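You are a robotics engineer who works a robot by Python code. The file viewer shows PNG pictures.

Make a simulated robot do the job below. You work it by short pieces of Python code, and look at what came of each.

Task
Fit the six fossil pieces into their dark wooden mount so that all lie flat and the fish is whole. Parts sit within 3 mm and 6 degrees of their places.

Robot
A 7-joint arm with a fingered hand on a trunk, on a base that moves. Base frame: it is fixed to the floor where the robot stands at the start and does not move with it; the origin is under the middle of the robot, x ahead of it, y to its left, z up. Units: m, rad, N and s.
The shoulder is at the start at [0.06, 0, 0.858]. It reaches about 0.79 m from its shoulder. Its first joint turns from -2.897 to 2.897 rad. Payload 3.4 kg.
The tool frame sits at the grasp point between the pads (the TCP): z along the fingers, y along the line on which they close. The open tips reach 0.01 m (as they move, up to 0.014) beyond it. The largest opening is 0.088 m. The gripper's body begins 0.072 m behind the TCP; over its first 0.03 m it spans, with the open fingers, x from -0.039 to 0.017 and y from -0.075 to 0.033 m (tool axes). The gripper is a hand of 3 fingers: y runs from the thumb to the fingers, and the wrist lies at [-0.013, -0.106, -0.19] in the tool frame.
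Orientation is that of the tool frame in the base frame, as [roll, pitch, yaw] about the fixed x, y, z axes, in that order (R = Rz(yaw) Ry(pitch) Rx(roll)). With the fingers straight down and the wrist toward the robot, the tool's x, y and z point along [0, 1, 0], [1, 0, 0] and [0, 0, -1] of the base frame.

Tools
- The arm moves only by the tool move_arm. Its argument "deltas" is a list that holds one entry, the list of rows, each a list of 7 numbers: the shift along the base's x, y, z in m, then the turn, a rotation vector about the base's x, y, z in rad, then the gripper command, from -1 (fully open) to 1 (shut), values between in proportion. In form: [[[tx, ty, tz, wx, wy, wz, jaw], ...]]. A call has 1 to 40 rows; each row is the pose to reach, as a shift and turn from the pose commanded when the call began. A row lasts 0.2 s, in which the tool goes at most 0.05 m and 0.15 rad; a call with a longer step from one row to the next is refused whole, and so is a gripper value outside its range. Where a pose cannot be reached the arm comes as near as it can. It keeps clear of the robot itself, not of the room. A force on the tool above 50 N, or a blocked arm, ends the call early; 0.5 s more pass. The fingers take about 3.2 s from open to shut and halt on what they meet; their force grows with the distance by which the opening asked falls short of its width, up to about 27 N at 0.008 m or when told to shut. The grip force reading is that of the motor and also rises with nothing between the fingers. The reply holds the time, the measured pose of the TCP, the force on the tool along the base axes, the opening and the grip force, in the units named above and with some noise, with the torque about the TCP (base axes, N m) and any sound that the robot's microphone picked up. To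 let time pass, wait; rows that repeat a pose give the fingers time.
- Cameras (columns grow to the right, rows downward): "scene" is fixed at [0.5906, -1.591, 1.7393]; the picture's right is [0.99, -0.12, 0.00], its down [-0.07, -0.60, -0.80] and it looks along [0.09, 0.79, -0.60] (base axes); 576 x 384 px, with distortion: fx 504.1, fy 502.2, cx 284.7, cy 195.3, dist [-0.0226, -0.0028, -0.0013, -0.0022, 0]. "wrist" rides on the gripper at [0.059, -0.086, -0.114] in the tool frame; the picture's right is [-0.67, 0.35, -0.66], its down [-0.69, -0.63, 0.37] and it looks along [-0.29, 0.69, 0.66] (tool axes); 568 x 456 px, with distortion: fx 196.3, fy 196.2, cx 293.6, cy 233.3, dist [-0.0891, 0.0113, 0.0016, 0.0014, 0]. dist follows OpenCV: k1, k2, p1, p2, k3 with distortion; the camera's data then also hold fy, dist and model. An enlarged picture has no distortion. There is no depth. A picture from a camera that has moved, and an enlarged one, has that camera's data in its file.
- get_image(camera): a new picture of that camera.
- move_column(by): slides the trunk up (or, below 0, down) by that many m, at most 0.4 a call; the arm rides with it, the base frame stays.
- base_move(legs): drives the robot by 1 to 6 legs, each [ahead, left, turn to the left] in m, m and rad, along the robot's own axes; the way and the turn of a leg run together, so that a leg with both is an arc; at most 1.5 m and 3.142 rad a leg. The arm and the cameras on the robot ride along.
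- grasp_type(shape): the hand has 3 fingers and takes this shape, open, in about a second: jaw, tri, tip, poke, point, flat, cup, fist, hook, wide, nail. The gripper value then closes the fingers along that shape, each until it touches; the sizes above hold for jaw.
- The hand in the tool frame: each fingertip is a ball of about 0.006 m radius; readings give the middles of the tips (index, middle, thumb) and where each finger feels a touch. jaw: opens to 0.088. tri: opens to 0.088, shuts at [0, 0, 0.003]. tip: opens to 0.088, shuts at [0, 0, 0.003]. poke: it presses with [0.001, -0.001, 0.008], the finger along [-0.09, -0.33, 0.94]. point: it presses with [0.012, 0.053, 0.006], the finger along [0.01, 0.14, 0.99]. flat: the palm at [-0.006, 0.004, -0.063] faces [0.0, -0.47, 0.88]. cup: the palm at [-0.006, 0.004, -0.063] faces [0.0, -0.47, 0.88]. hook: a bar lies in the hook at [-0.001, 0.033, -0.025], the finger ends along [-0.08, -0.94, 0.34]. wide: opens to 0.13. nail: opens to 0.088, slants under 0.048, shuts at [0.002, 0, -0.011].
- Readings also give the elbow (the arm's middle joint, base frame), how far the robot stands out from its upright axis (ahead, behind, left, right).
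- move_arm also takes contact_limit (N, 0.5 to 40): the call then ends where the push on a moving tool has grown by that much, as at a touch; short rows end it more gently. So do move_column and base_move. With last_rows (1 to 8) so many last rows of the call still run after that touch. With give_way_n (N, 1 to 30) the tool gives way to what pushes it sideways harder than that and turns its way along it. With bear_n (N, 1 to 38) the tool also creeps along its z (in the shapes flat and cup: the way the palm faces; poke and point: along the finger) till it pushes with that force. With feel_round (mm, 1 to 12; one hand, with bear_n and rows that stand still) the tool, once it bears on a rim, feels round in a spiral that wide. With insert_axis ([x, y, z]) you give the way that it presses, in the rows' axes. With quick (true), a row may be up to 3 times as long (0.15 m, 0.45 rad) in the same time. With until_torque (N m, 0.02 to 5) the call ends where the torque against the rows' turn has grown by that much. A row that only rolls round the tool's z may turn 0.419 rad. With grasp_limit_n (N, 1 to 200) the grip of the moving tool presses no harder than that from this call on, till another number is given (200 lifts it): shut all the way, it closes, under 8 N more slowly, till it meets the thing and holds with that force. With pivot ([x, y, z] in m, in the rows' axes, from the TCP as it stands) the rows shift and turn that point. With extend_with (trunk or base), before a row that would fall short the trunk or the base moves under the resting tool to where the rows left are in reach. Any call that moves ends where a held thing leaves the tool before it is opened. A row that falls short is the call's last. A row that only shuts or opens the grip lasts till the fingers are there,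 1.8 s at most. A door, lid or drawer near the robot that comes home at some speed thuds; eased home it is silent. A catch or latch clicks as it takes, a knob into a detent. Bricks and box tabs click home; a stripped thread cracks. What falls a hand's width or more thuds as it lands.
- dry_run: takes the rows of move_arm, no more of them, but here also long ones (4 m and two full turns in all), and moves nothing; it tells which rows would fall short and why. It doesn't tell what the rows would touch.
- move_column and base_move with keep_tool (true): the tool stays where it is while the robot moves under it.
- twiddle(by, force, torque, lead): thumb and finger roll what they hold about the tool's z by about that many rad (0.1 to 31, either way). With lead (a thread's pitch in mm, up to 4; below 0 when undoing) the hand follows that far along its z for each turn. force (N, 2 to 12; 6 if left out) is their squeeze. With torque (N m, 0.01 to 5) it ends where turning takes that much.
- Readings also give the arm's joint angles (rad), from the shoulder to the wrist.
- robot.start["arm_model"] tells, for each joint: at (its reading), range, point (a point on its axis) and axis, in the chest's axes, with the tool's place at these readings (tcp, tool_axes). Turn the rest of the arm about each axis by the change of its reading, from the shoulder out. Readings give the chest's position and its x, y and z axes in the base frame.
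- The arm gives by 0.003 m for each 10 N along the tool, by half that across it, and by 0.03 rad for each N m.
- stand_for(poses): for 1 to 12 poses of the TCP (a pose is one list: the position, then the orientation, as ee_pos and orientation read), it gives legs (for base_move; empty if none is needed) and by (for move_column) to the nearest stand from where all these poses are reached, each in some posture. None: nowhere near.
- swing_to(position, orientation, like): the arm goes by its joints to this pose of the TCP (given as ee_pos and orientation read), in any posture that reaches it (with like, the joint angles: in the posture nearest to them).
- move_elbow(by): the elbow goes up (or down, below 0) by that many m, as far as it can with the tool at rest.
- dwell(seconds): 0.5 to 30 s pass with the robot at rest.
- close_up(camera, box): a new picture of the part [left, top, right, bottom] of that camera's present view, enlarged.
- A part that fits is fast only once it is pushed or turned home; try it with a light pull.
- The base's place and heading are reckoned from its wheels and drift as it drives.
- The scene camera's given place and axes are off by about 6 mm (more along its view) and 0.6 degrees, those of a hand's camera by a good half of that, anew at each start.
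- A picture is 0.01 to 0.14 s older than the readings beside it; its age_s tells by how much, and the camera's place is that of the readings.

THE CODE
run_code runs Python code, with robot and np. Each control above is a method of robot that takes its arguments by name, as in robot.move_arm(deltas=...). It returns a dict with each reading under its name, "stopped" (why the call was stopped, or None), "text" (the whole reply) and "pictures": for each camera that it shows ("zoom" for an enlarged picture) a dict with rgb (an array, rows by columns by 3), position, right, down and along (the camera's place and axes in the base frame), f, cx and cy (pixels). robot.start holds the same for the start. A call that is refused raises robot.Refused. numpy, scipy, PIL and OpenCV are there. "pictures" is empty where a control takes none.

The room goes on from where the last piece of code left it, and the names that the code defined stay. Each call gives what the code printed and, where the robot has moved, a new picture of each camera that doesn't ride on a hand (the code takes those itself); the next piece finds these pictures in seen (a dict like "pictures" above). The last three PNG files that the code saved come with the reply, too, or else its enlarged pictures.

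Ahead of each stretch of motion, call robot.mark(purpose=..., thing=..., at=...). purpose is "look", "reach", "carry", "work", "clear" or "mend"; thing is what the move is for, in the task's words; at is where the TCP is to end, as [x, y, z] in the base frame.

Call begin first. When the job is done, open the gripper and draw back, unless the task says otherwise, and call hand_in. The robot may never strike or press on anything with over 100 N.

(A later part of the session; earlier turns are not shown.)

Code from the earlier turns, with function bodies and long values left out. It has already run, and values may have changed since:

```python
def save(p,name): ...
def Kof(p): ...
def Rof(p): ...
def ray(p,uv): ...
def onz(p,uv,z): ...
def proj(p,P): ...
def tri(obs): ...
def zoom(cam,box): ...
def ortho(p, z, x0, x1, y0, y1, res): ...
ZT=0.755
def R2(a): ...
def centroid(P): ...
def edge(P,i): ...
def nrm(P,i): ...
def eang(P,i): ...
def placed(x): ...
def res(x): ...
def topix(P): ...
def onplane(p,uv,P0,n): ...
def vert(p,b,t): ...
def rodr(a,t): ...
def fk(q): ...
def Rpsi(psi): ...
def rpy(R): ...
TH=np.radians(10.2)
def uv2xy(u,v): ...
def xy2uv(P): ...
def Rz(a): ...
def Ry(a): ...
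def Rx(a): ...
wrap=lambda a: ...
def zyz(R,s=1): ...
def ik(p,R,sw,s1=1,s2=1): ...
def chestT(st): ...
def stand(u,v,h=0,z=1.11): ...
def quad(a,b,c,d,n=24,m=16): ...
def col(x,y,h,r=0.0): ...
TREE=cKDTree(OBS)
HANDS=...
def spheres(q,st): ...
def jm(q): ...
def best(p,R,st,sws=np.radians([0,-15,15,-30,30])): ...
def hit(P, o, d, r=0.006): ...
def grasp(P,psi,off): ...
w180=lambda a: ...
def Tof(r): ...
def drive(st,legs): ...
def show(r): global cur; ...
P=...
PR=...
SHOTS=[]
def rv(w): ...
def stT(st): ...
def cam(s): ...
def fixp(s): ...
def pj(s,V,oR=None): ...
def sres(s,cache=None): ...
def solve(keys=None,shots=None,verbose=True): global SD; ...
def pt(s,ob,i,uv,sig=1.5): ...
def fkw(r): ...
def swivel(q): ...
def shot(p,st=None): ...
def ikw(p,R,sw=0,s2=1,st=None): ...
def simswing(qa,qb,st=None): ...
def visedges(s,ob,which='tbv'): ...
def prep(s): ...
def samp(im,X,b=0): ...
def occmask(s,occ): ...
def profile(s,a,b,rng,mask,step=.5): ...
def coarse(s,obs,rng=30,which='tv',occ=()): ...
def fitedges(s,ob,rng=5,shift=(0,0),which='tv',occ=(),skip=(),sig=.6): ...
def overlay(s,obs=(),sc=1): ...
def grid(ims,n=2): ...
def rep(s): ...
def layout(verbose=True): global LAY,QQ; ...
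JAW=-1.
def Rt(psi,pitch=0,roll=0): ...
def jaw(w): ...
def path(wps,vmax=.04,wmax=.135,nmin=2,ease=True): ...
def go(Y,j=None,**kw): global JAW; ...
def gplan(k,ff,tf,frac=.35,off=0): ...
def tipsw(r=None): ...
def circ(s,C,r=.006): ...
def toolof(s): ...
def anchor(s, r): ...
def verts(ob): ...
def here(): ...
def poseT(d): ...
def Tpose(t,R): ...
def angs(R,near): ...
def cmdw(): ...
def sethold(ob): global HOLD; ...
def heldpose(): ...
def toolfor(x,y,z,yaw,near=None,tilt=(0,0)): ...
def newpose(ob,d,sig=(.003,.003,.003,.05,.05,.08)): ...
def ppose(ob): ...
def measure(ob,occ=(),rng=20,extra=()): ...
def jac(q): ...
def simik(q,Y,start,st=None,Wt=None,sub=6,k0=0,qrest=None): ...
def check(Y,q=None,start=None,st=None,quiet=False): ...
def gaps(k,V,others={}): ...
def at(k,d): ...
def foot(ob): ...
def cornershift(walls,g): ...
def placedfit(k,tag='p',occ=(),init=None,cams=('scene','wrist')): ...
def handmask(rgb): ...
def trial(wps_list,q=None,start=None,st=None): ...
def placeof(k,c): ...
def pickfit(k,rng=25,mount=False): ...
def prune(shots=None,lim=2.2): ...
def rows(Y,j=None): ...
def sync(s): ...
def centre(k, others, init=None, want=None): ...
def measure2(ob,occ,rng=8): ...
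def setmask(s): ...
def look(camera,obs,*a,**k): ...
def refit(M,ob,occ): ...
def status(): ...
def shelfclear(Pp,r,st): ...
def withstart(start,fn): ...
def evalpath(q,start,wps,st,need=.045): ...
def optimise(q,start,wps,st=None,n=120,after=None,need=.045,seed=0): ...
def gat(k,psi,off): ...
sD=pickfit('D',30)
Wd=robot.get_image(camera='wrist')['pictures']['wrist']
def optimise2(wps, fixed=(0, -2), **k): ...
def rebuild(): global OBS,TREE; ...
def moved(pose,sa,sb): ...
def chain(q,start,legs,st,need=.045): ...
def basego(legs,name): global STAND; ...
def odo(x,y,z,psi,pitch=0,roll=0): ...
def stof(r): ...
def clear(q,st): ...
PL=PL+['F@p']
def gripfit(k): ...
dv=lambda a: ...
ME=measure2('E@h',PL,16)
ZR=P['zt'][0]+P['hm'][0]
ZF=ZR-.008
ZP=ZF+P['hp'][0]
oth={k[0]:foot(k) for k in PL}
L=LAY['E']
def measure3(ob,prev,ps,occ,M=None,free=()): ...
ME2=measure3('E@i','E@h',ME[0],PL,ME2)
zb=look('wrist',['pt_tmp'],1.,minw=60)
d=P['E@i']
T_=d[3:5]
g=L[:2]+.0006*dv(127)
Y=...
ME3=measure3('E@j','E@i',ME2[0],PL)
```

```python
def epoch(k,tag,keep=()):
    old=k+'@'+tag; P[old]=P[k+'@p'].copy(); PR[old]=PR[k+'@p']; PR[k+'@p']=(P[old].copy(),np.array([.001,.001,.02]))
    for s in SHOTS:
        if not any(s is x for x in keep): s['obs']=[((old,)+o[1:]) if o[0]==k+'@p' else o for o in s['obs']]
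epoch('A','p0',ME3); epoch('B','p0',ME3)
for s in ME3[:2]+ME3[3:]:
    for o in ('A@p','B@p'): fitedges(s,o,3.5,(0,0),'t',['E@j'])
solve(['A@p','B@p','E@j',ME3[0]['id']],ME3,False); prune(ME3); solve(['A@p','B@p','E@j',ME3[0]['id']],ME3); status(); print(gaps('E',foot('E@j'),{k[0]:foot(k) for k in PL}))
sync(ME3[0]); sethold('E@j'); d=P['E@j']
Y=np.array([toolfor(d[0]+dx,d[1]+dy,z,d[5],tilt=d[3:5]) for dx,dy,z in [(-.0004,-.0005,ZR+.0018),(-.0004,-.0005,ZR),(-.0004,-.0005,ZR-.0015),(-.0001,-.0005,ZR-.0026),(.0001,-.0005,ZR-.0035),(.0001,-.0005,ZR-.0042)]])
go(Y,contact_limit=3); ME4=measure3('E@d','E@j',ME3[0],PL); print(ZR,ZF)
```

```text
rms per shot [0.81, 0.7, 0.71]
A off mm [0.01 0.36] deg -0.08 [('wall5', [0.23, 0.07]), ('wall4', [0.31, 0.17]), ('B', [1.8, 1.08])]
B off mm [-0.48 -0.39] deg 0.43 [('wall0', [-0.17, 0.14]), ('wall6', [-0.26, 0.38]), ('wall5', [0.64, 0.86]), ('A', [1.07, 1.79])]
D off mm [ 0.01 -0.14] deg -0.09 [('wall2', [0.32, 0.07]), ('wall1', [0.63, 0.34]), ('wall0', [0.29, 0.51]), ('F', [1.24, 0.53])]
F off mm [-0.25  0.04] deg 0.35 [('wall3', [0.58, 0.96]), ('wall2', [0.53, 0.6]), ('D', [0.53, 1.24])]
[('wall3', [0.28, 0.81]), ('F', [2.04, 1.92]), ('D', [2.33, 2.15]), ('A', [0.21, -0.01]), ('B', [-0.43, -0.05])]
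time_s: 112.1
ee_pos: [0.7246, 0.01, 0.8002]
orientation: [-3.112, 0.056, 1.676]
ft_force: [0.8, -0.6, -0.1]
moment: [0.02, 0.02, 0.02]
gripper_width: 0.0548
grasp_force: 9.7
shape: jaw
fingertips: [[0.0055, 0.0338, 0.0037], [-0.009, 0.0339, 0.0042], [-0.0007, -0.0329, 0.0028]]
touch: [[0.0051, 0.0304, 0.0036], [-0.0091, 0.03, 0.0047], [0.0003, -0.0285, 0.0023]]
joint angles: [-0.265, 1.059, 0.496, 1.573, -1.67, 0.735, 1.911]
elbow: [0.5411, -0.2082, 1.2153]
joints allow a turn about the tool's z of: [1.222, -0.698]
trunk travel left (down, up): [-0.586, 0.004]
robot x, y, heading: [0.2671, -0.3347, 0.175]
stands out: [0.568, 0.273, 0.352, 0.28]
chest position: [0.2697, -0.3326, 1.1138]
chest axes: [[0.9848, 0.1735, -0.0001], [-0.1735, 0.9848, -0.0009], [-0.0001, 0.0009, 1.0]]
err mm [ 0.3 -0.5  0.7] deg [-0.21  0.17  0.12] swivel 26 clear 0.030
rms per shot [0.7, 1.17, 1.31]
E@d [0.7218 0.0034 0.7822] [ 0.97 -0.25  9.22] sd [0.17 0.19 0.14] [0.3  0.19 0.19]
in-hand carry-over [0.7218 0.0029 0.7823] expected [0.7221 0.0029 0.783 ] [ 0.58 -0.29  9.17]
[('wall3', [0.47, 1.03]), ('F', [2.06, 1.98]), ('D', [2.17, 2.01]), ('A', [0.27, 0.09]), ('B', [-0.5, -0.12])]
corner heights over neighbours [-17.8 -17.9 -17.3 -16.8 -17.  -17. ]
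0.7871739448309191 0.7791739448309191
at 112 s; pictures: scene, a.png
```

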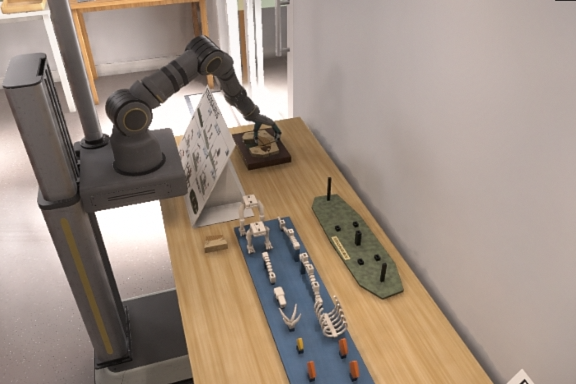

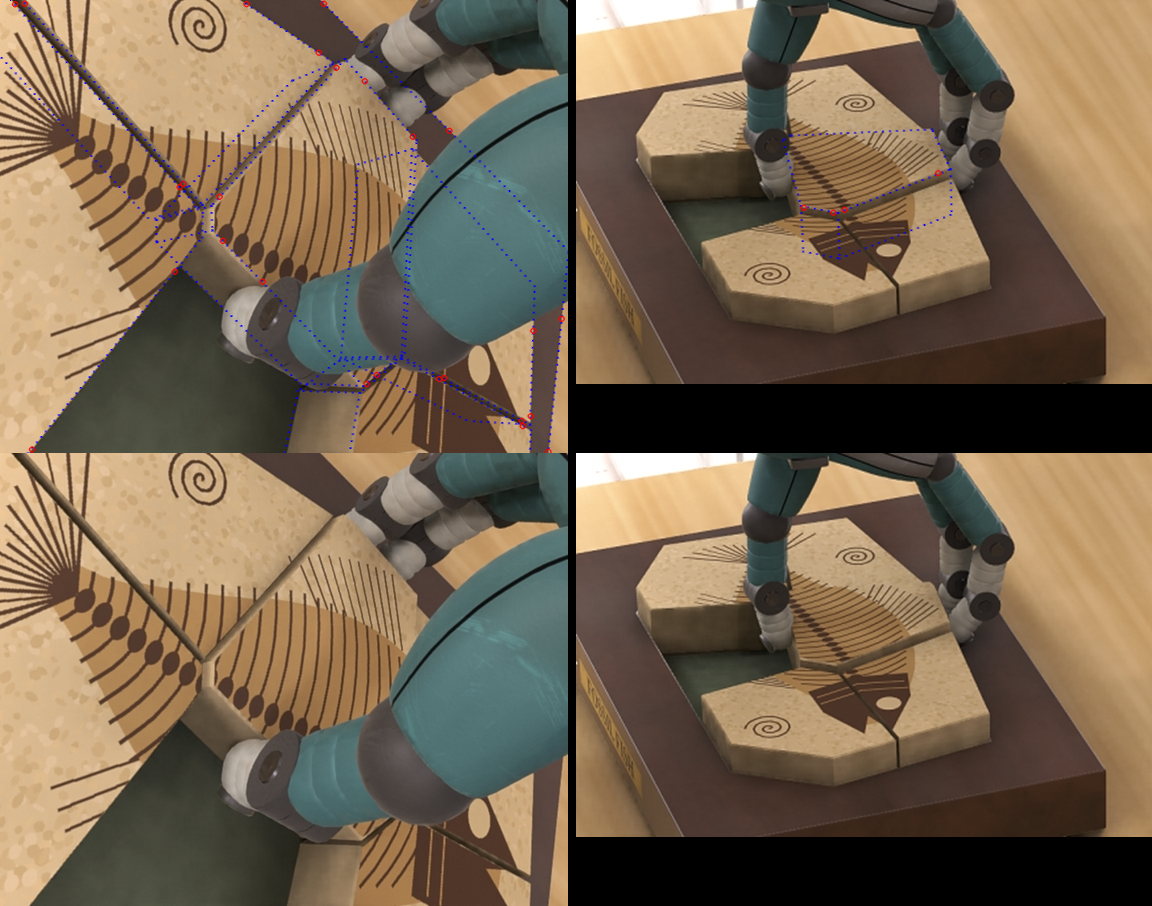

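```python
h=here()[0]; a=h.copy(); a[:3]+=[.0006,-.0009,.0003]
go(np.array([a,a]),np.array([1.,jaw(.070)]))
b=a.copy(); b[2]=.835; b2_=a.copy(); b2_[2]=.85; b2_[0]+=.012
robot.mark(purpose='clear',thing='fossil piece with the back fin',at=[float(x) for x in b2_[:3]]); CARRY=False
Y=path([b,b2_],vmax=.025); check(Y); go(Y)
PE=placedfit('E',occ=PL); PL=PL+['E@p']; prune(PE)
def refitall(n=2):
    s1_=look('wrist',PL,1.08); s2_=look('scene',PL,1.15,minw=48); anchor(s1_,cur); s3_=look('wrist',['O'],1.05); ss=[s1_,s2_,s3_]
    sh=coarse(s3_,['O',*PL],10,'t'); fitedges(s3_,'O',4,sh,'t',PL); solve([s1_['id']],[s3_],False)
    for it in range(n):
        for s in ss:
            fitedges(s,'O',2.5,(0,0),'t',PL); fitedges(s,'M',2,(0,0),'t',PL)
            for o in PL: fitedges(s,o,2.5 if it==0 and not s['scene'] else 1.5,(0,0),'t')
        solve([s1_['id'],*PL],ss,False); prune(ss,1.5); solve([s1_['id'],*PL],ss)
    return ss
RA=refitall(); solve(verbose=False); layout(False); status()
oth={k[0]:foot(k) for k in PL}; L=centre('C',oth); print(L-LAY['C'],gaps('C',at('C',L),oth))
save(grid([overlay(RA[0]),overlay(RA[1]),RA[0]['p']['rgb'],RA[1]['p']['rgb']]),'a.png')
```

```text
time_s: 113.4
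ee_pos: [0.7257, 0.0093, 0.7993]
orientation: [-3.113, 0.056, 1.673]
ft_force: [0.0, 0.0, -0.4]
moment: [0.04, 0.01, 0.0]
gripper_width: 0.0708
grasp_force: 0.0
shape: jaw
fingertips: [[0.0051, 0.0409, 0.0042], [-0.0091, 0.0407, 0.004], [0.0006, -0.043, 0.0031]]
joint angles: [-0.264, 1.059, 0.496, 1.573, -1.669, 0.733, 1.908]
elbow: [0.5411, -0.2082, 1.2153]
joints allow a turn about the tool's z of: [1.222, -0.698]
trunk travel left (down, up): [-0.586, 0.004]
robot x, y, heading: [0.2671, -0.3346, 0.175]
stands out: [0.571, 0.273, 0.352, 0.28]
chest position: [0.2696, -0.3326, 1.1138]
chest axes: [[0.9848, 0.1735, 0.0], [-0.1735, 0.9848, -0.001], [-0.0002, 0.001, 1.0]]
err mm [ 0.8 -0.3 -0.5] deg [-0.2   0.11 -0.05] swivel 26 clear 0.030
4 rows; swivel [25, 25, 26, 26]
 clear [31, 38, 47, 53] jm 0.96 minq4 1.59 maxdq 0.06 end [-0.21  0.95  0.55  1.59 -1.55  0.76  1.77] tcp clear 0.151
time_s: 114.7
ee_pos: [0.738, 0.0082, 0.8499]
orientation: [-3.11, 0.055, 1.676]
ft_force: [0.6, -0.2, 0.3]
moment: [-0.06, 0.03, -0.01]
gripper_width: 0.0703
grasp_force: 0.0
shape: jaw
fingertips: [[0.0051, 0.0409, 0.0042], [-0.0091, 0.0407, 0.004], [0.0003, -0.0417, 0.0028]]
joint angles: [-0.211, 0.944, 0.546, 1.59, -1.536, 0.752, 1.752]
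elbow: [0.5314, -0.2231, 1.2447]
joints allow a turn about the tool's z of: [1.222, -0.698]
trunk travel left (down, up): [-0.586, 0.004]
robot x, y, heading: [0.2671, -0.3347, 0.175]
stands out: [0.582, 0.273, 0.348, 0.28]
chest position: [0.2696, -0.3326, 1.1138]
chest axes: [[0.9848, 0.1735, 0.0001], [-0.1735, 0.9848, -0.001], [-0.0002, 0.0009, 1.0]]
err mm [ 1.1 -1.4 -0.1] deg [-0.16  0.29  0.11] swivel 25 clear 0.055
rms per shot [3.69, 2.54, 0.49]
E@p [0.722  0.0027] off mm [-0.12  0.52] deg -0.19
rms per shot [0.76, 0.85, 0.67]
rms per shot [0.67, 0.93, 0.69]
A off mm [0.1  0.37] deg 0.00 [('wall5', [0.17, 0.04]), ('wall4', [0.16, 0.1]), ('E', [0.11, 0.39]), ('B', [1.7, 1.13])]
B off mm [-0.43 -0.24] deg 0.41 [('wall0', [-0.1, 0.18]), ('wall6', [-0.3, 0.34]), ('wall5', [0.47, 0.65]), ('A', [1.12, 1.69]), ('E', [-0.17, -0.49])]
D off mm [-0.03 -0.16] deg -0.09 [('wall2', [0.25, 0.02]), ('wall1', [0.5, 0.24]), ('wall0', [0.22, 0.41]), ('F', [1.28, 0.73]), ('E', [1.73, 1.9])]
E off mm [-0.34  1.06] deg 0.01 [('wall3', [0.54, 0.95]), ('F', [2.06, 2.07]), ('D', [1.9, 1.75]), ('A', [0.4, 0.11]), ('B', [-0.55, -0.23])]
F off mm [-0.01 -0.08] deg 0.23 [('wall3', [0.36, 0.63]), ('wall2', [0.35, 0.38]), ('D', [0.74, 1.28]), ('E', [2.07, 2.06])]
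[ 0.0001 -0.0001  0.0007] [('wall0', [0.56, 0.57]), ('D', [1.09, 0.66]), ('E', [0.59, 0.69]), ('B', [0.69, 0.7])]
at 115 s; pictures: scene, a.png
```

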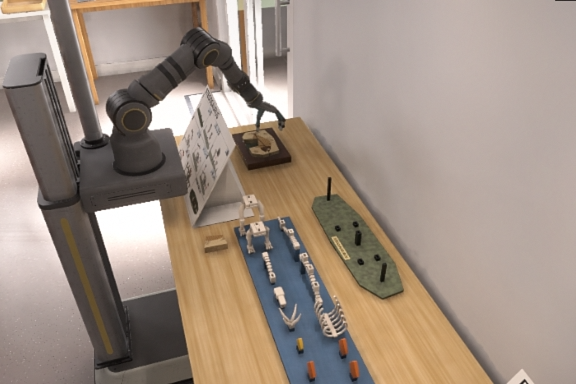

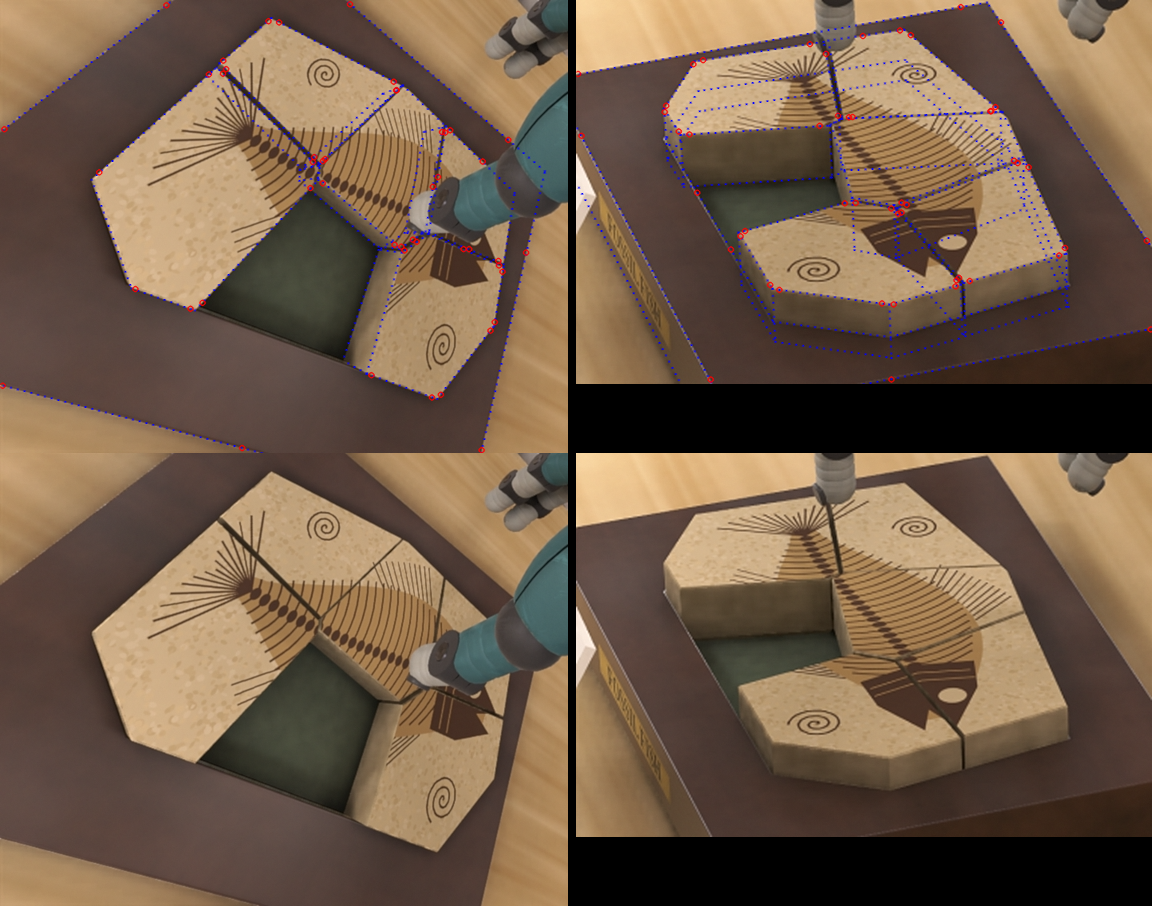

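```python
sw_={'p':Wd,'st':None,'R':Rof(Wd),'scene':False,'id':sD['id']}
print('mat',xy2uv(onz(fixp(sw_),[(124,94),(310,221)],ZT)),'feet',xy2uv(onz(fixp(sw_),[(165,100),(190,114),(236,148),(252,158)],ZT+.004)))
S3=stand(-.083,-.36,np.degrees(stof(cur)[2]-TH),1.113); h=here()[0]; s3=moved(list(h),stof(cur),S3); qn=np.array(cur['joint angles'])
print([round(clear(qn,stand(-.083,v,-.2,1.113))*1e3) for v in (-.45,-.42,-.39,-.36,-.34)])
cC,psC,wC=gplan('C',1,3,.42,0); pC=placeof('C',cC); pspC=psC+w180(np.degrees(LAY['C'][2])); CARRY=False
WC,q=optimise2([[.77,.03,.97,5],[.70,-.40,1.12,5],[cC[0]-.04,cC[1]-.06,1.0,psC],odo(*cC,.82,psC)],fixed=(),st=S3,q=qn,start=s3,after=lambda q,y:chain(q,y,[[odo(*cC,.779,psC)]],S3,.02),need=.045,n=200)
print(np.round(WC,3)); trial([WC],qn,s3,S3); q=trial([[odo(*cC,.779,psC)]],q,WC[-1],S3)
Pp,r=spheres(q,S3); print(np.round((TREE.query(Pp)[0]-r)*1e3),shelfclear(Pp,r,S3)); CARRY=True
WC2,q=optimise2([odo(*cC,.86,psC),[.52,-.56,1.05,0],[.76,-.35,1.05,-40],[*pC,.90,pspC],[*pC,.825,pspC]],st=S3,q=q,start=odo(*cC,.779,psC),after=lambda q,y:chain(q,y,[[[*pC,.808,pspC]]],S3,.035),need=.045,n=200)
print(np.round(WC2,3)); trial([[[*pC,.808,pspC]]],q,WC2[-1],S3); CARRY=False
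```

```text
mat [[ 0.2107 -0.6074]
 [ 0.2066 -0.8693]] feet [[ 0.2348 -0.6367]
 [ 0.2401 -0.6643]
 [ 0.2383 -0.7277]
 [ 0.2411 -0.7516]]
[54, 54, 55, 56, 60]
C psi 7.9 centre [ 0.527  -0.5035] width 0.0578 [(9, 1, np.float64(16.0)), (9, 1, np.float64(10.7)), (-12, 3, np.float64(21.1))]
cost 3.12 rows 26 minclear 0.016 jm 0.31 swivel -5..24 end 9 [ 1.64  0.68  0.26  2.18  1.24  0.5  -2.58]
[[  0.813  -0.006   1.054  15.122   0.      0.   ]
 [  0.697  -0.432   1.082 -26.9     0.      0.   ]
 [  0.384  -0.644   0.929 -14.001   0.      0.   ]
 [  0.526  -0.5     0.82    7.797   0.      0.   ]]
30 rows; swivel [25, 24, 23, 22, 21, 20, 19, 16, 13, 10, 6, 1, -2, -4, -5, -5, -4, -3, -2, -1, 0, 0, 1, 1, 1, 2, 4, 6, 8, 10]
 clear [62, 76, 98, 121, 120, 119, 122, 129, 139, 149, 139, 127, 113, 97, 81, 65, 52, 57, 78, 107, 131, 139, 144, 141, 129, 102, 71, 46, 30, 16] jm 0.31 minq4 1.62 maxdq 0.21 end [ 1.64  0.68  0.26  2.18  1.25  0.5  -2.59] tcp clear 0.068
3 rows; swivel [11, 13, 14]
 clear [16, 16, 16] jm 0.26 minq4 2.12 maxdq 0.08 end [ 1.68  0.85  0.29  2.12  1.33  0.44 -2.75] tcp clear 0.076
[259. 283. 309. 260. 247. 234. 222. 209. 197. 185. 174. 163. 152. 137.  83.  80.  14.  23.  56.  85. 110.  73.] 0.05969877689050195
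cost 3.33 rows 29 minclear 0.017 jm 0.33 swivel 0..12 end 12 [-0.45  1.01  0.25  1.43 -0.78  1.26  2.63]
[[  0.526  -0.5     0.86    7.797   0.      0.   ]
 [  0.54   -0.689   1.166 -24.136   0.      0.   ]
 [  0.9    -0.277   1.139 -30.495   0.      0.   ]
 [  0.671  -0.004   0.9   -78.478   0.      0.   ]
 [  0.671  -0.004   0.825 -78.478   0.      0.   ]]
2 rows; swivel [12, 12]
 clear [49, 46] jm 0.36 minq4 1.41 maxdq 0.02 end [-0.45  1.06  0.24  1.41 -0.79  1.24  2.64] tcp clear 0.098
at 115 s; pictures: none, as the robot has not moved
```

```python
HANDS[2]=[0,.045,-.02,.014]
robot.mark(purpose='reach',thing='fossil piece with the belly',at=[float(cC[0]),float(cC[1]),0.779])
basego([[0,0.09,0]],'st3')
sM=look('wrist',['O'],1.15); anchor(sM,cur); sh=coarse(sM,['O']+PL,20,'t'); print(sh); fitedges(sM,'O',5,sh,'t',PL); solve(['st3',sM['id']],[sM])
for o in PL: fitedges(sM,o,1.5,(0,0),'t')
solve(['st3',sM['id']],[sM]); prune([sM],1.5); PR['st3']=(PR['st3'][0],np.array([.004,.004,.004])); solve(['st3',sM['id']],[sM]); print(P['st2'],P['st3']); sync(sM)
WC,q=optimise2([[.76,.08,.95,5],[.68,-.33,1.16,5],[cC[0]-.04,cC[1]-.05,1.05,psC],odo(cC[0]-.01,cC[1]-.01,.88,psC),odo(*cC,.82,psC)],fixed=(-2,),after=lambda q,y:chain(q,y,[[odo(*cC,.779,psC)]],stof(cur),.02),need=.04,n=200)
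Y=path(WC,vmax=.045,wmax=.14); qs,cl=check(Y); print(np.round(Y[::2,:4],3)); dr=robot.dry_run(deltas=rows(np.vstack([Y,[odo(*cC,.779,psC)]])))['text']; print(dr)
```

```text
time_s: 116.1
ee_pos: [0.7216, 0.0993, 0.8499]
orientation: [-3.114, 0.055, 1.674]
ft_force: [0.0, 0.6, 0.2]
moment: [0.01, -0.01, -0.01]
gripper_width: 0.0703
grasp_force: 0.1
shape: jaw
fingertips: [[0.0051, 0.0409, 0.0042], [-0.0091, 0.0407, 0.004], [0.0003, -0.0417, 0.0028]]
joint angles: [-0.211, 0.944, 0.546, 1.59, -1.536, 0.754, 1.752]
elbow: [0.5208, -0.1302, 1.2442]
trunk travel left (down, up): [-0.587, 0.003]
robot x, y, heading: [0.2525, -0.2445, 0.172]
stands out: [0.582, 0.274, 0.349, 0.275]
chest position: [0.2528, -0.2418, 1.1134]
chest axes: [[0.9849, 0.1733, 0.0], [-0.1733, 0.9849, -0.0012], [-0.0002, 0.0012, 1.0]]
stand uv [-0.083 -0.355] heading -0.22056320698413473 cmd err [ 0.0014 -0.001   0.0003]
[-1. -2.]
rms per shot [1.21]
rms per shot [1.05]
rms per shot [0.6]
[ 0.0003 -0.0039  0.0023] [-0.0004 -0.0047  0.003 ]
cost 2.31 rows 25 minclear 0.023 jm 0.39 swivel -1..24 end 9 [ 1.62  0.69  0.24  2.17  1.24  0.51 -2.57]
26 rows; swivel [24, 23, 21, 19, 17, 14, 11, 8, 5, 2, 0, -1, -2, -2, -1, -1, 0, 0, 1, 1, 1, 2, 3, 5, 7, 9]
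 clear [61, 69, 87, 108, 129, 143, 147, 150, 155, 161, 166, 169, 166, 155, 139, 124, 116, 117, 130, 134, 120, 98, 68, 40, 28, 23] jm 0.39 minq4 1.63 maxdq 0.24 end [ 1.61  0.69  0.23  2.17  1.25  0.52 -2.58] tcp clear 0.076
[[  0.726   0.087   0.862   4.685]
 [  0.741   0.033   0.917  -0.114]
 [  0.754  -0.032   0.975  -4.899]
 [  0.762  -0.101   1.029  -8.975]
 [  0.764  -0.174   1.078 -12.191]
 [  0.759  -0.251   1.12  -14.391]
 [  0.74   -0.333   1.145 -15.356]
 [  0.704  -0.412   1.137 -14.388]
 [  0.657  -0.473   1.096 -11.614]
 [  0.606  -0.517   1.04   -7.92 ]
 [  0.556  -0.552   0.977  -3.331]
 [  0.521  -0.539   0.906   3.878]
 [  0.524  -0.503   0.837   7.651]]
every row is in reach
fingertips at the last pose, as now bent (base frame): [[0.566, -0.489, 0.775], [0.568, -0.503, 0.775], [0.486, -0.505, 0.776]]
at 116 s; pictures: scene, 375_zoom.png
```

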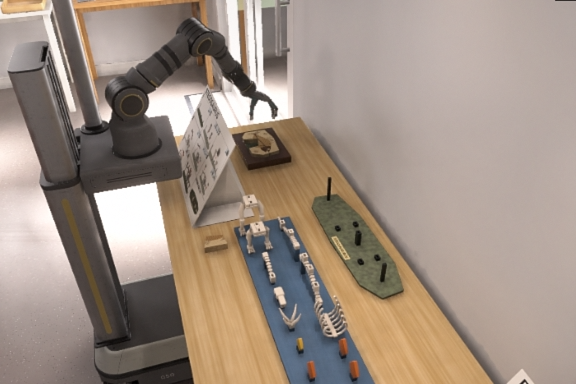

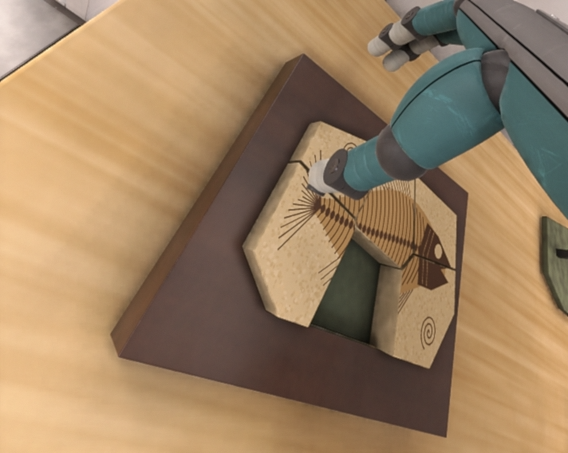

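```python
go(Y,jaw(.074))
sC=pickfit('C',25); solve(verbose=False); fitedges(sC,'C',2.5,(0,0),'tv'); solve(verbose=False); rep(sC); save(overlay(sC,sc=2),'a.png'); print(P['st3'],P[sC['id']],toolof(sC)[0])
layout(); oth={k[0]:foot(k) for k in PL}; L=centre('C',oth); print(L-LAY['C'],gaps('C',at('C',L),oth))
save(zoom('scene',[160,180,280,265]),'b.png')
```

```text
time_s: 122.4
ee_pos: [0.525, -0.5014, 0.8217]
orientation: [3.139, 0.004, 1.704]
ft_force: [-0.8, 0.1, 0.6]
moment: [-0.01, -0.02, 0.01]
gripper_width: 0.0746
grasp_force: 0.1
shape: jaw
fingertips: [[0.0044, 0.043, 0.0039], [-0.0091, 0.0431, 0.0042], [-0.0005, -0.0419, 0.0028]]
joint angles: [1.592, 0.682, 0.208, 2.169, 1.271, 0.531, -2.594]
elbow: [0.352, -0.4209, 1.2953]
joints allow a turn about the tool's z of: [0.873, -2.967]
trunk travel left (down, up): [-0.587, 0.003]
robot x, y, heading: [0.2525, -0.2446, 0.172]
stands out: [0.285, 0.274, 0.263, 0.359]
chest position: [0.2519, -0.2437, 1.1139]
chest axes: [[0.9849, 0.1733, 0.0008], [-0.1733, 0.9849, 0.0002], [-0.0008, -0.0003, 1.0]]
err mm [-1.6 -1.8  1.7] deg [-0.21 -0.18 -0.13] swivel 8 clear 0.026
shift [-4.  2.]
C 0 1 [ 0.6 -0.2]; C 0 4 [-0.  -0.4]; C 1 2 [ 0.1 -0.4]; C 2 3 [-0.5  1.1]; C 3 0 [-0.1 -0.1]; C 3 7 [-0.1  0.1]; 
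[ 0.0003 -0.0053  0.0044] [ 0.0006 -0.     -0.0012  0.0003  0.0016  0.0007] [ 0.527  -0.5053  0.8206]
wall gap, seam [0.41   0.9345] [ 0.   0.  -0.1  0.2  0.1 -0.1 -0.  -0.2  0.2  0.  -0.2  0.1  0.   0.1 -0.   0.1 -0.3  0.1  0.1 -0.1  0.1 -0.  -0.  -0.1 -0.1  0.1  0.1 -0.  -0.1  0.1 -0.2
  0.2  0.   0.1  0.2 -0.2  0.1 -0.2 -0.2  0. ]
{'A': ([0.7187, 0.0529], -104.2), 'B': ([0.6706, 0.0512], -162.2), 'C': ([0.6712, -0.0027], -86.4), 'D': ([0.6922, -0.0586], 124.1), 'E': ([0.7221, 0.0021], 9.1), 'F': ([0.7393, -0.0456], -166.1)}
[ 0.0001 -0.0001  0.0009] [('wall0', [0.46, 0.58]), ('D', [1.06, 0.76]), ('E', [0.63, 0.51]), ('B', [0.72, 0.71])]
at 122 s; pictures: scene, a.png, b.png
```

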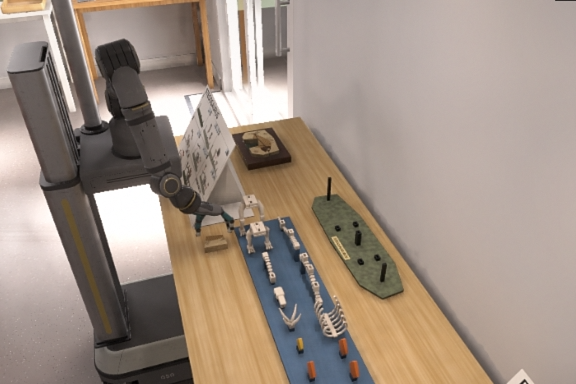

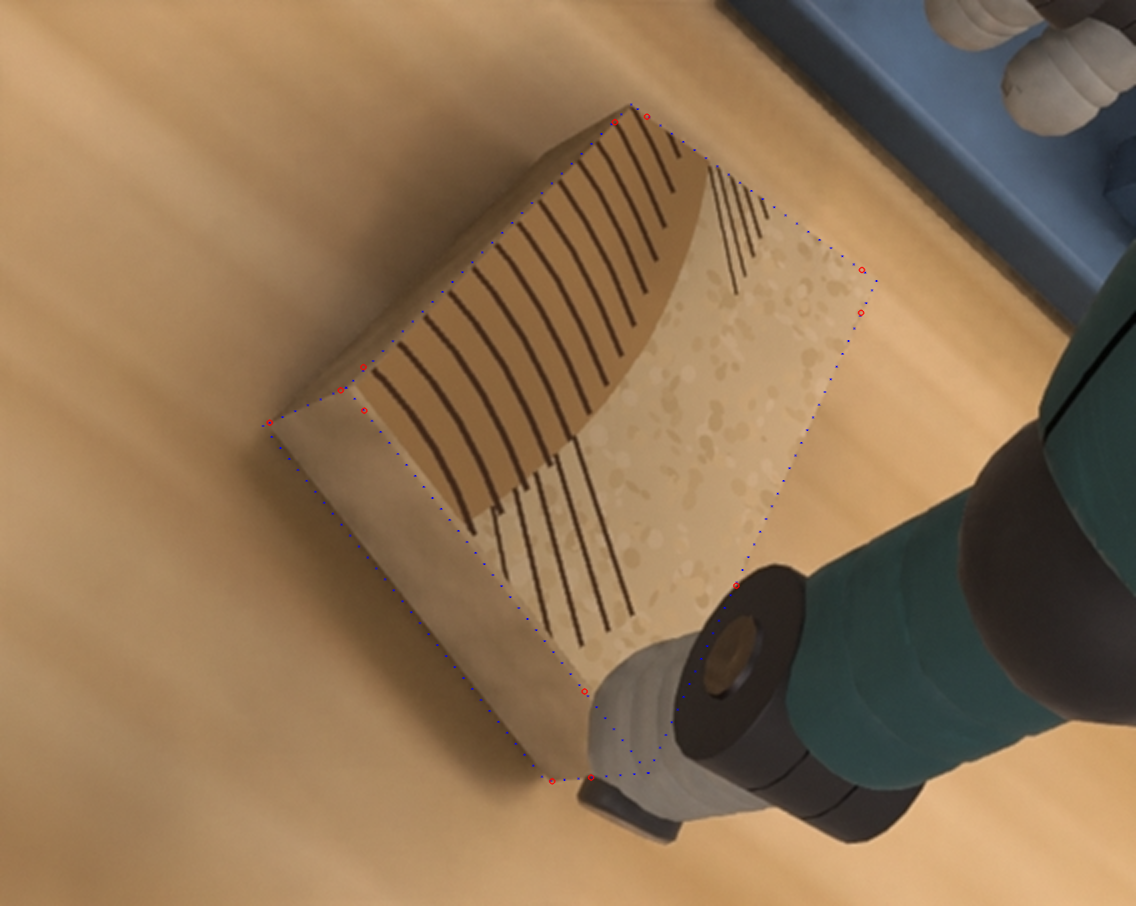

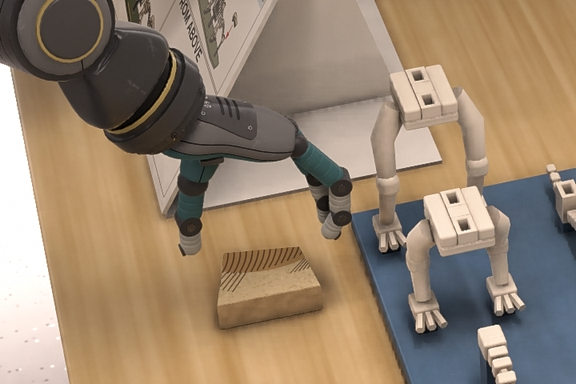

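```python
sync(sC); cC,psC,wC=gplan('C',1,3,.42,0)
Y=path([odo(*cC,.7795,psC)],vmax=.016); Y=np.vstack([Y,Y[-1:]])
go(Y,np.r_[[JAW]*(len(Y)-1),1.],grasp_limit_n=9)
GC=gripfit('C')
for s in GC: rep(s)
```

```text
C psi 8.0 centre [ 0.5269 -0.5035] width 0.0578 [(9, 1, np.float64(15.9)), (9, 1, np.float64(10.7)), (-13, 3, np.float64(21.1))]
time_s: 125.8
ee_pos: [0.5267, -0.4973, 0.779]
orientation: [3.139, 0.004, 1.706]
ft_force: [0.8, 0.2, 0.4]
moment: [0.0, 0.01, 0.05]
gripper_width: 0.0519
grasp_force: 8.8
shape: jaw
fingertips: [[0.0043, 0.0309, 0.0039], [-0.0088, 0.0342, 0.0029], [0.0003, -0.0331, 0.0022]]
touch: [[0.004, 0.0268, 0.003], [-0.0103, 0.03, 0.003], [-0.0005, -0.0297, 0.0025]]
joint angles: [1.627, 0.841, 0.237, 2.115, 1.374, 0.473, -2.763]
elbow: [0.3477, -0.4465, 1.2605]
joints allow a turn about the tool's z of: [0.175, -2.967]
trunk travel left (down, up): [-0.587, 0.003]
robot x, y, heading: [0.2525, -0.2446, 0.172]
stands out: [0.283, 0.274, 0.263, 0.353]
chest position: [0.2519, -0.2438, 1.1139]
chest axes: [[0.9849, 0.1733, 0.0008], [-0.1733, 0.9849, 0.0002], [-0.0007, -0.0004, 1.0]]
err mm [ 1.2  2.  -0.5] deg [-0.21 -0.18  0.01] swivel 11 clear 0.024
rms per shot [2.18, 1.12]
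rms per shot [1.36, 1.09]
C@g [ 0.526  -0.5038  0.7611] [0.1  0.2  0.03] sd [0.1  0.37 0.3 ] [0.2  0.2  0.14]
[ 0.526  -0.5036] tool [ 0.527  -0.5026  0.7783]
C@g 0 4 [-0.3 -0.6]; C@g 2 3 [1.4 1.8]; C@g 2 6 [-0.3 -0.1]; C@g 3 0 [-0.7 -0.5]; C@g 3 7 [-0.5  0.1]; 
C@g 0 1 [0.8 0.1]; C@g 0 4 [1.1 0.7]; C@g 1 2 [-0.  -0.2]; C@g 1 5 [-0.9 -0.8]; C@g 2 3 [ 0.7 -0.2];
at 126 s; pictures: scene, a.png
```

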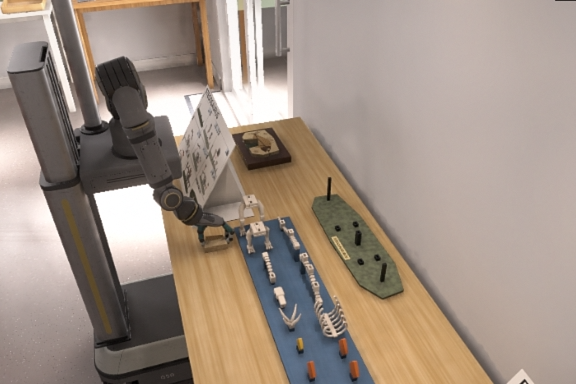

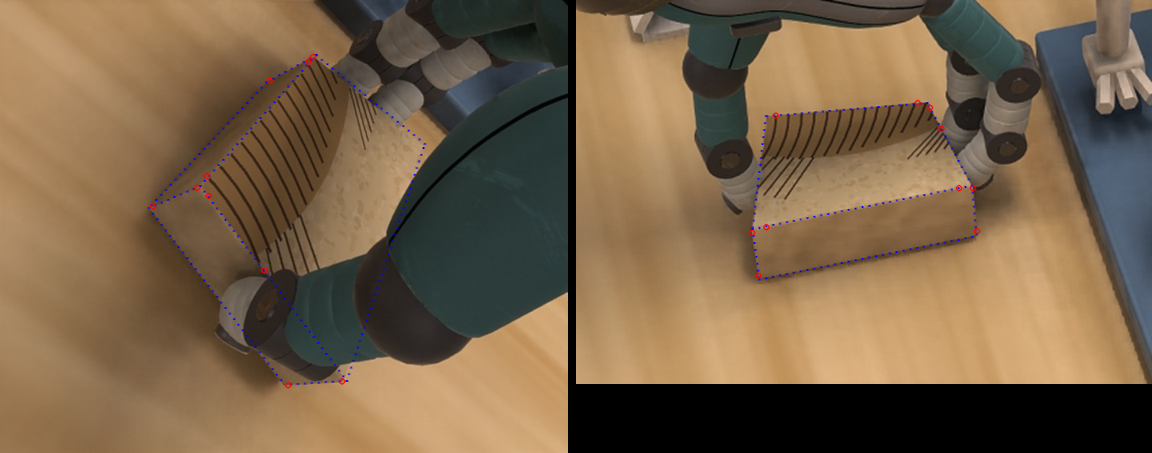

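```python
L=centre('C',oth); OUT=dv(190)
e=toolfor(*(L[:2]+.004*OUT),ZP+.007,L[2],-78); low=toolfor(*L[:2],ZP-.006,L[2],-78); print(np.round(e,4)); CARRY=True; h=here()[0]
W,q=optimise2([[h[0]-.005,h[1]-.005,.86,*h[3:]],[.48,-.56,1.05,0],[.76,-.38,1.14,-30],[e[0]+.01,e[1],.90,*e[3:]],e],after=lambda q,y:chain(q,y,[[low]],stof(cur),.035),need=.04,n=200)
Y=path(W,vmax=.045,wmax=.14); qs,cl=check(Y); print(np.round(Y[::2,:4],3)); print(np.round(qs[:,5],2)); dr=robot.dry_run(deltas=rows(np.vstack([Y,[low]])))['text']; print(dr); trial([[low]],qs[-1],e)
```

```text
[  0.6694  -0.0008   0.8236 -78.6174  -0.1831   0.1296]
cost 2.09 rows 29 minclear 0.025 jm 0.31 swivel -2..9 end 0 [-0.63  1.   -0.01  1.43 -0.56  1.18  2.52]
30 rows; swivel [10, 7, 4, 2, 1, 0, -1, -1, -1, -1, 0, 0, 0, 0, 1, 1, 0, 0, -1, -1, -2, -2, -3, -2, -2, -2, -1, -1, -1, -1]
 clear [25, 35, 45, 72, 99, 132, 166, 193, 201, 194, 166, 140, 121, 110, 106, 113, 131, 152, 155, 144, 141, 147, 158, 142, 127, 112, 98, 77, 59, 49] jm 0.31 minq4 1.43 maxdq 0.24 end [-0.64  1.   -0.01  1.43 -0.56  1.18  2.51] tcp clear 0.078
[[  0.524  -0.501   0.796   7.498]
 [  0.517  -0.529   0.868   2.282]
 [  0.508  -0.577   0.936  -7.345]
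 [  0.5    -0.63    0.997 -18.545]
 [  0.54   -0.637   1.057 -29.05 ]
 [  0.606  -0.584   1.074 -30.877]
 [  0.669  -0.523   1.075 -29.751]
 [  0.727  -0.457   1.07  -28.213]
 [  0.776  -0.386   1.06  -28.529]
 [  0.808  -0.306   1.042 -31.864]
 [  0.811  -0.225   1.015 -39.296]
 [  0.783  -0.155   0.983 -49.832]
 [  0.742  -0.095   0.947 -61.071]
 [  0.702  -0.039   0.901 -71.557]
 [  0.673  -0.003   0.841 -78.27 ]]
[0.5  0.55 0.61 0.66 0.7  0.73 0.75 0.75 0.7  0.64 0.59 0.54 0.51 0.48 0.47 0.46 0.48 0.5  0.55 0.61 0.69 0.78 0.87 0.96 1.04 1.11 1.17 1.2  1.2  1.18]
every row is in reach
fingertips at the last pose, as now bent (base frame): [[0.685, -0.029, 0.809], [0.672, -0.034, 0.809], [0.667, 0.033, 0.81]]
2 rows; swivel [-1, -1]
 clear [47, 44] jm 0.49 minq4 1.39 maxdq 0.02 end [-0.63  1.05 -0.02  1.39 -0.56  1.17  2.51] tcp clear 0.101
at 126 s; pictures: scene
```

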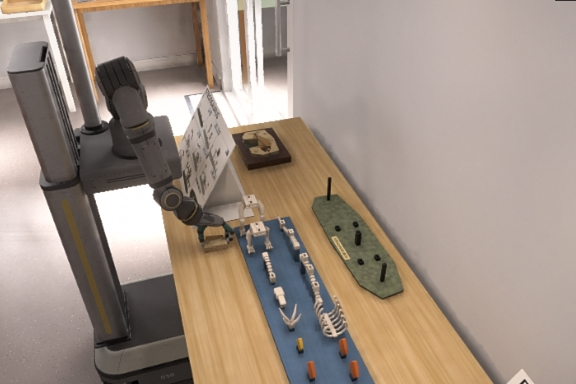

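```python
res_=[]
for y1 in (-.51,-.54):
  for (x2,y2) in ((.66,-.38),(.72,-.38),(.70,-.28),(.76,-.33)):
    for z2 in (1.12,1.17,1.22):
      for p2 in (-10,-30,-50):
        W=[[h[0]-.005,h[1]-.003,.86,*h[3:]],[.50,y1,1.08,p2*.3],[x2,y2,z2,p2],[e[0]+.01,e[1],.90,*e[3:]],e]
        c_,Yt,qs,cl=evalpath(np.array(cur['joint angles']),list(h),W,stof(cur))
        res_.append((np.linalg.norm(np.diff(Yt[:,:3],axis=0),axis=1).sum(),cl[4:].min(),np.degrees(swivel(qs[-1])),min(map(jm,qs)),np.abs(np.diff(qs,axis=0)).max(),np.abs(qs[:,5]).min(),W))
ok=sorted([r for r in res_ if r[1]>.045 and r[3]>.25 and abs(r[2])<25 and r[4]<.32 and r[5]>.25],key=lambda r:r[0]); print(np.linalg.norm(np.diff(Y[:,:3],axis=0),axis=1).sum())
for r in ok[:3]: print(np.round(r[:6],3),r[6][1:3])
if ok: Y=path(ok[0][6],vmax=.043,wmax=.14)
qs,cl=check(Y); dr=robot.dry_run(deltas=rows(np.vstack([Y,[low]])))['text']; print(dr); trial([[low]],qs[-1],e)
if dr.startswith('every') and cl[4:].min()>.04:
    robot.mark(purpose='carry',thing='fossil piece with the belly',at=[float(x) for x in low[:3]]); go(Y)
    MC=measure3('C@h','C@g',GC[0],PL)
    for s in MC: rep(s)
```

```text
1.188283840131253
30 rows; swivel [10, 7, 4, 2, 1, 0, -1, -1, -1, -1, 0, 0, 0, 0, 1, 1, 0, 0, -1, -1, -2, -2, -3, -2, -2, -2, -1, -1, -1, -1]
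 clear [25, 35, 45, 72, 99, 132, 166, 193, 201, 194, 166, 140, 121, 110, 106, 113, 131, 152, 155, 144, 141, 147, 158, 142, 127, 112, 98, 77, 59, 49] jm 0.31 minq4 1.43 maxdq 0.24 end [-0.64  1.   -0.01  1.43 -0.56  1.18  2.51] tcp clear 0.078
every row is in reach
fingertips at the last pose, as now bent (base frame): [[0.685, -0.029, 0.809], [0.672, -0.034, 0.809], [0.667, 0.033, 0.81]]
2 rows; swivel [-1, -1]
 clear [47, 44] jm 0.49 minq4 1.39 maxdq 0.02 end [-0.63  1.05 -0.02  1.39 -0.56  1.17  2.51] tcp clear 0.101
time_s: 132.8
ee_pos: [0.6708, 0.0007, 0.8253]
orientation: [-3.141, 0.009, 0.202]
ft_force: [-0.3, -0.5, -0.8]
moment: [-0.03, 0.01, 0.0]
gripper_width: 0.0514
grasp_force: 8.9
shape: jaw
fingertips: [[0.0043, 0.0309, 0.0039], [-0.0091, 0.0333, 0.0022], [0.0003, -0.0331, 0.0022]]
touch: [[0.0053, 0.0265, 0.0028], [-0.0103, 0.0295, 0.0029], [-0.0006, -0.0288, 0.0031]]
joint angles: [-0.623, 0.991, 0.0, 1.433, -0.562, 1.183, 2.503]
elbow: [0.4784, -0.0649, 1.2248]
joints allow a turn about the tool's z of: [1.222, -1.222]
trunk travel left (down, up): [-0.587, 0.003]
robot x, y, heading: [0.2525, -0.2446, 0.172]
stands out: [0.528, 0.274, 0.333, 0.275]
chest position: [0.2539, -0.2431, 1.1127]
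chest axes: [[0.9849, 0.1733, 0.0001], [-0.1733, 0.9849, -0.0011], [-0.0002, 0.0011, 1.0]]
err mm [1.4 1.5 1.7] deg [0.14 0.42 0.19] swivel 0 clear 0.052
rms per shot [1.11, 0.95]
C@h [ 0.6685 -0.0026  0.8075] [  0.59  -0.2  -86.07] sd [0.22 0.34 0.43] [0.4  0.4  0.23]
in-hand carry-over [ 0.6685 -0.0024  0.8074] expected [ 0.6673 -0.0035  0.8065] [  0.     0.   -86.33]
[('wall0', [-2.34, -1.93]), ('D', [2.12, 2.0]), ('E', [3.27, 3.36]), ('B', [0.49, 0.7])]
corner heights over neighbours [8.2 7.6 7.9 8.4]
O 0 1 [0.9 0.5]; A@p 1 2 [0.8 0.5]; A@p 2 3 [1.  0.8]; B@p 2 3 [-0.3  0.1]; B@p 3 4 [-0.1 -0.6]; B@p 5 0 [0.2 0.4]; D@p 1 2 [0.8 0.8]; D@p 4 5 [0.6 0.5]; E@p 0 1 [-0.7 -0.3]; E@p 1 2 [-1.7  0.9]; E@p 3 4 [ 0.3 -0.6]; E@p 4 5 [ 0.7 -0.7]; E@p 5 0 [-0.2 -0.3]; C@h 2 3 [ 0.4 -0.3]; C@h 3 0 [-1.   0.9]; 
O 0 1 [ 0.1 -0.3]; O 1 2 [-0.3 -0.3]; O 2 3 [ 0.2 -0. ]; O 3 0 [-0.1 -0.4]; A@p 1 2 [-0.1 -0.6]; A@p 2 3 [-0.3 -0.3]; A@p 3 0 [-0.1 -0.1]; B@p 1 2 [-0.1 -0.1]; B@p 2 3 [-0.4 -0.3]; B@p 5 0 [-0.4 -0.1]; D@p 0 1 [-0.5 -1. ]; D@p 1 2 [-0.4 -1. ]; D@p 4 5 [0.2 0.1]; D@p 5 0 [0. 0.]; F@p 1 2 [1.8 1.8]; F@p 2 3 [ 0.  -0.1]; F@p 3 0 [0.6 0.5]; E@p 0 1 [-0.9 -0.7]; E@p 1 2 [-0.2  0.1]; E@p 2 3 [0.6 1.2]; E@p 3 4 [0.9 0.5];
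at 133 s; pictures: scene, a.png
```

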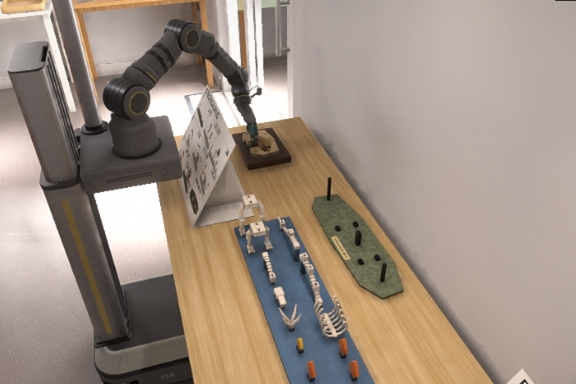

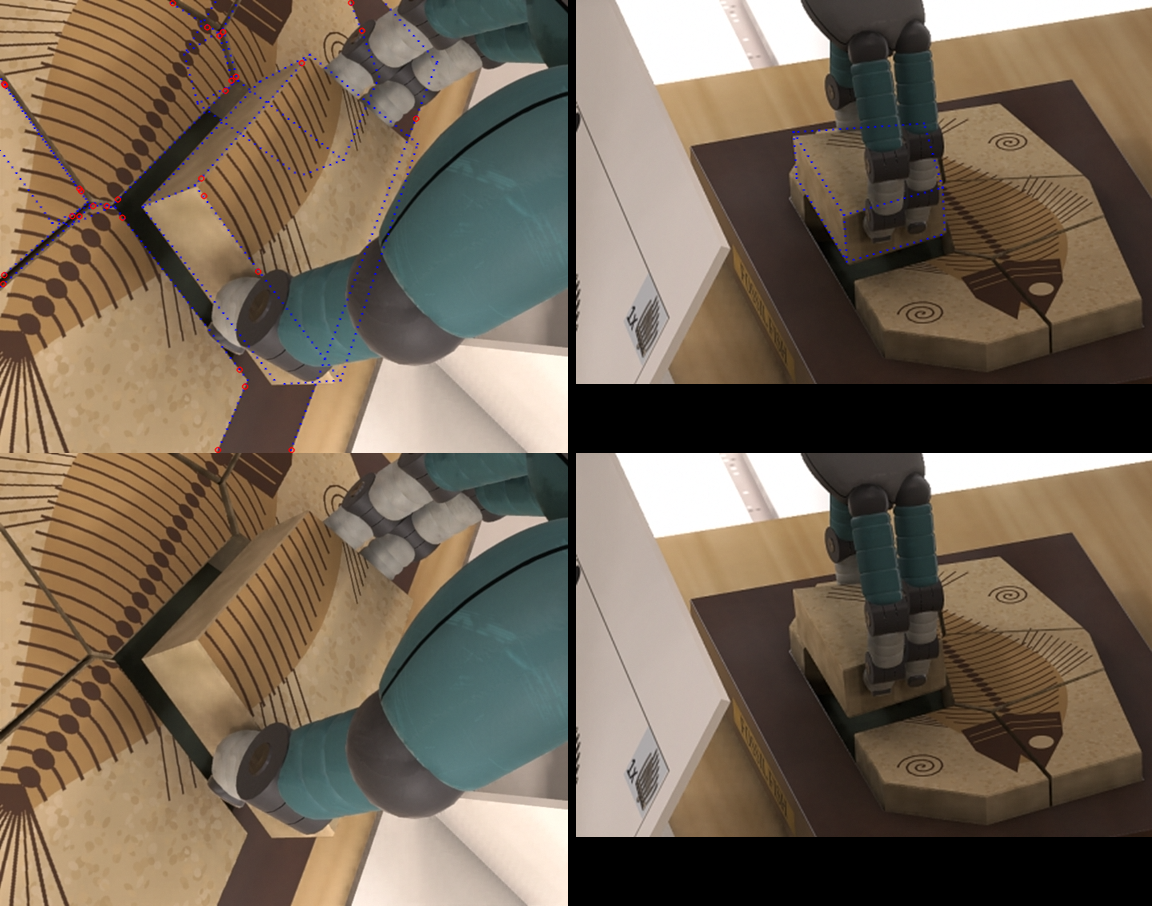

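```python
a,b,c_,d_=MC; PR['C@h']=(PR['C@h'][0],np.array([.002,.002,.002,.04,.04,.04]))
a['obs']=[o for o in a['obs'] if o[0]!='C@h']
for i,uv in [(3,(197,184)),(7,(143,207)),(2,(306,60)),(4,(270,385)),(0,(333,383)),(1,(411,144))]: pt(a,'C@h',i,uv,1.5)
for i,uv in [(1,(265,216)),(5,(271,260)),(0,(217,133))]: pt(d_,'C@h',i,uv,1.5)
solve(['C@h',a['id']],MC); ppose('C@h'); rep(d_)
man=[o for o in a['obs'] if o[0]=='C@h']; fitedges(a,'C@h',2,(0,0),'tbv'); a['obs']+=man
solve(['C@h',a['id']],MC); ppose('C@h'); rep(a); print(gaps('C',foot('C@h'),oth),np.round((verts('C@h')[4:,2]-ZP)*1e3,1),toolof(a)[0])
save(overlay(a,sc=2),'a.png'); save(overlay(d_,sc=2),'b.png')
```

```text
rms per shot [1.26, 0.95, 1.01]
C@h [ 0.669  -0.0018  0.807 ] [  1.49  -1.97 -86.43] sd [0.24 0.3  0.31] [0.44 0.52 0.28]
C@h 1 None [1.6 1.2]; C@h 5 None [0.1 3.1]; C@h 0 None [ 0.2 -0.2]; 
rms per shot [1.15, 0.95, 1.16]
C@h [ 0.669  -0.0018  0.8071] [  1.71  -1.92 -86.23] sd [0.11 0.16 0.19] [0.19 0.23 0.12]
O 0 1 [0.9 0.6]; A@p 1 2 [0.8 0.5]; A@p 2 3 [1.  0.8]; B@p 2 3 [-0.3  0.2]; B@p 3 4 [-0.2 -0.6]; B@p 5 0 [0.2 0.4]; D@p 1 2 [0.7 0.8]; D@p 4 5 [0.7 0.6]; E@p 0 1 [-0.6 -0.2]; E@p 1 2 [-1.7  0.9]; E@p 3 4 [ 0.4 -0.5]; E@p 4 5 [ 0.8 -0.6]; E@p 5 0 [-0.2 -0.2]; C@h 0 4 [-0.6  0.5]; C@h 1 2 [ 0.1 -0.2]; C@h 2 3 [0.9 0.7]; C@h 6 7 [-0.1 -0.4]; C@h 2 6 [-0.1 -0.2]; C@h 3 0 [-0.4 -0.3]; C@h 7 4 [-0.8 -0.2]; C@h 3 7 [-1.1  0.1]; C@h 3 None [-1.3  1.1]; C@h 7 None [-3.  -0.9]; C@h 2 None [ 2.8 -4.6]; C@h 4 None [1.6 0.2]; C@h 0 None [ 3.6 -1.1]; C@h 1 None [1.5 2.2]; 
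[('wall0', [-1.56, -1.31]), ('D', [2.76, 2.51]), ('E', [2.78, 2.76]), ('B', [-0.24, -0.19])] [7.6 6.2 7.9 9.2] [ 0.6698 -0.0033  0.8246]
at 133 s; pictures: a.png, b.png
```

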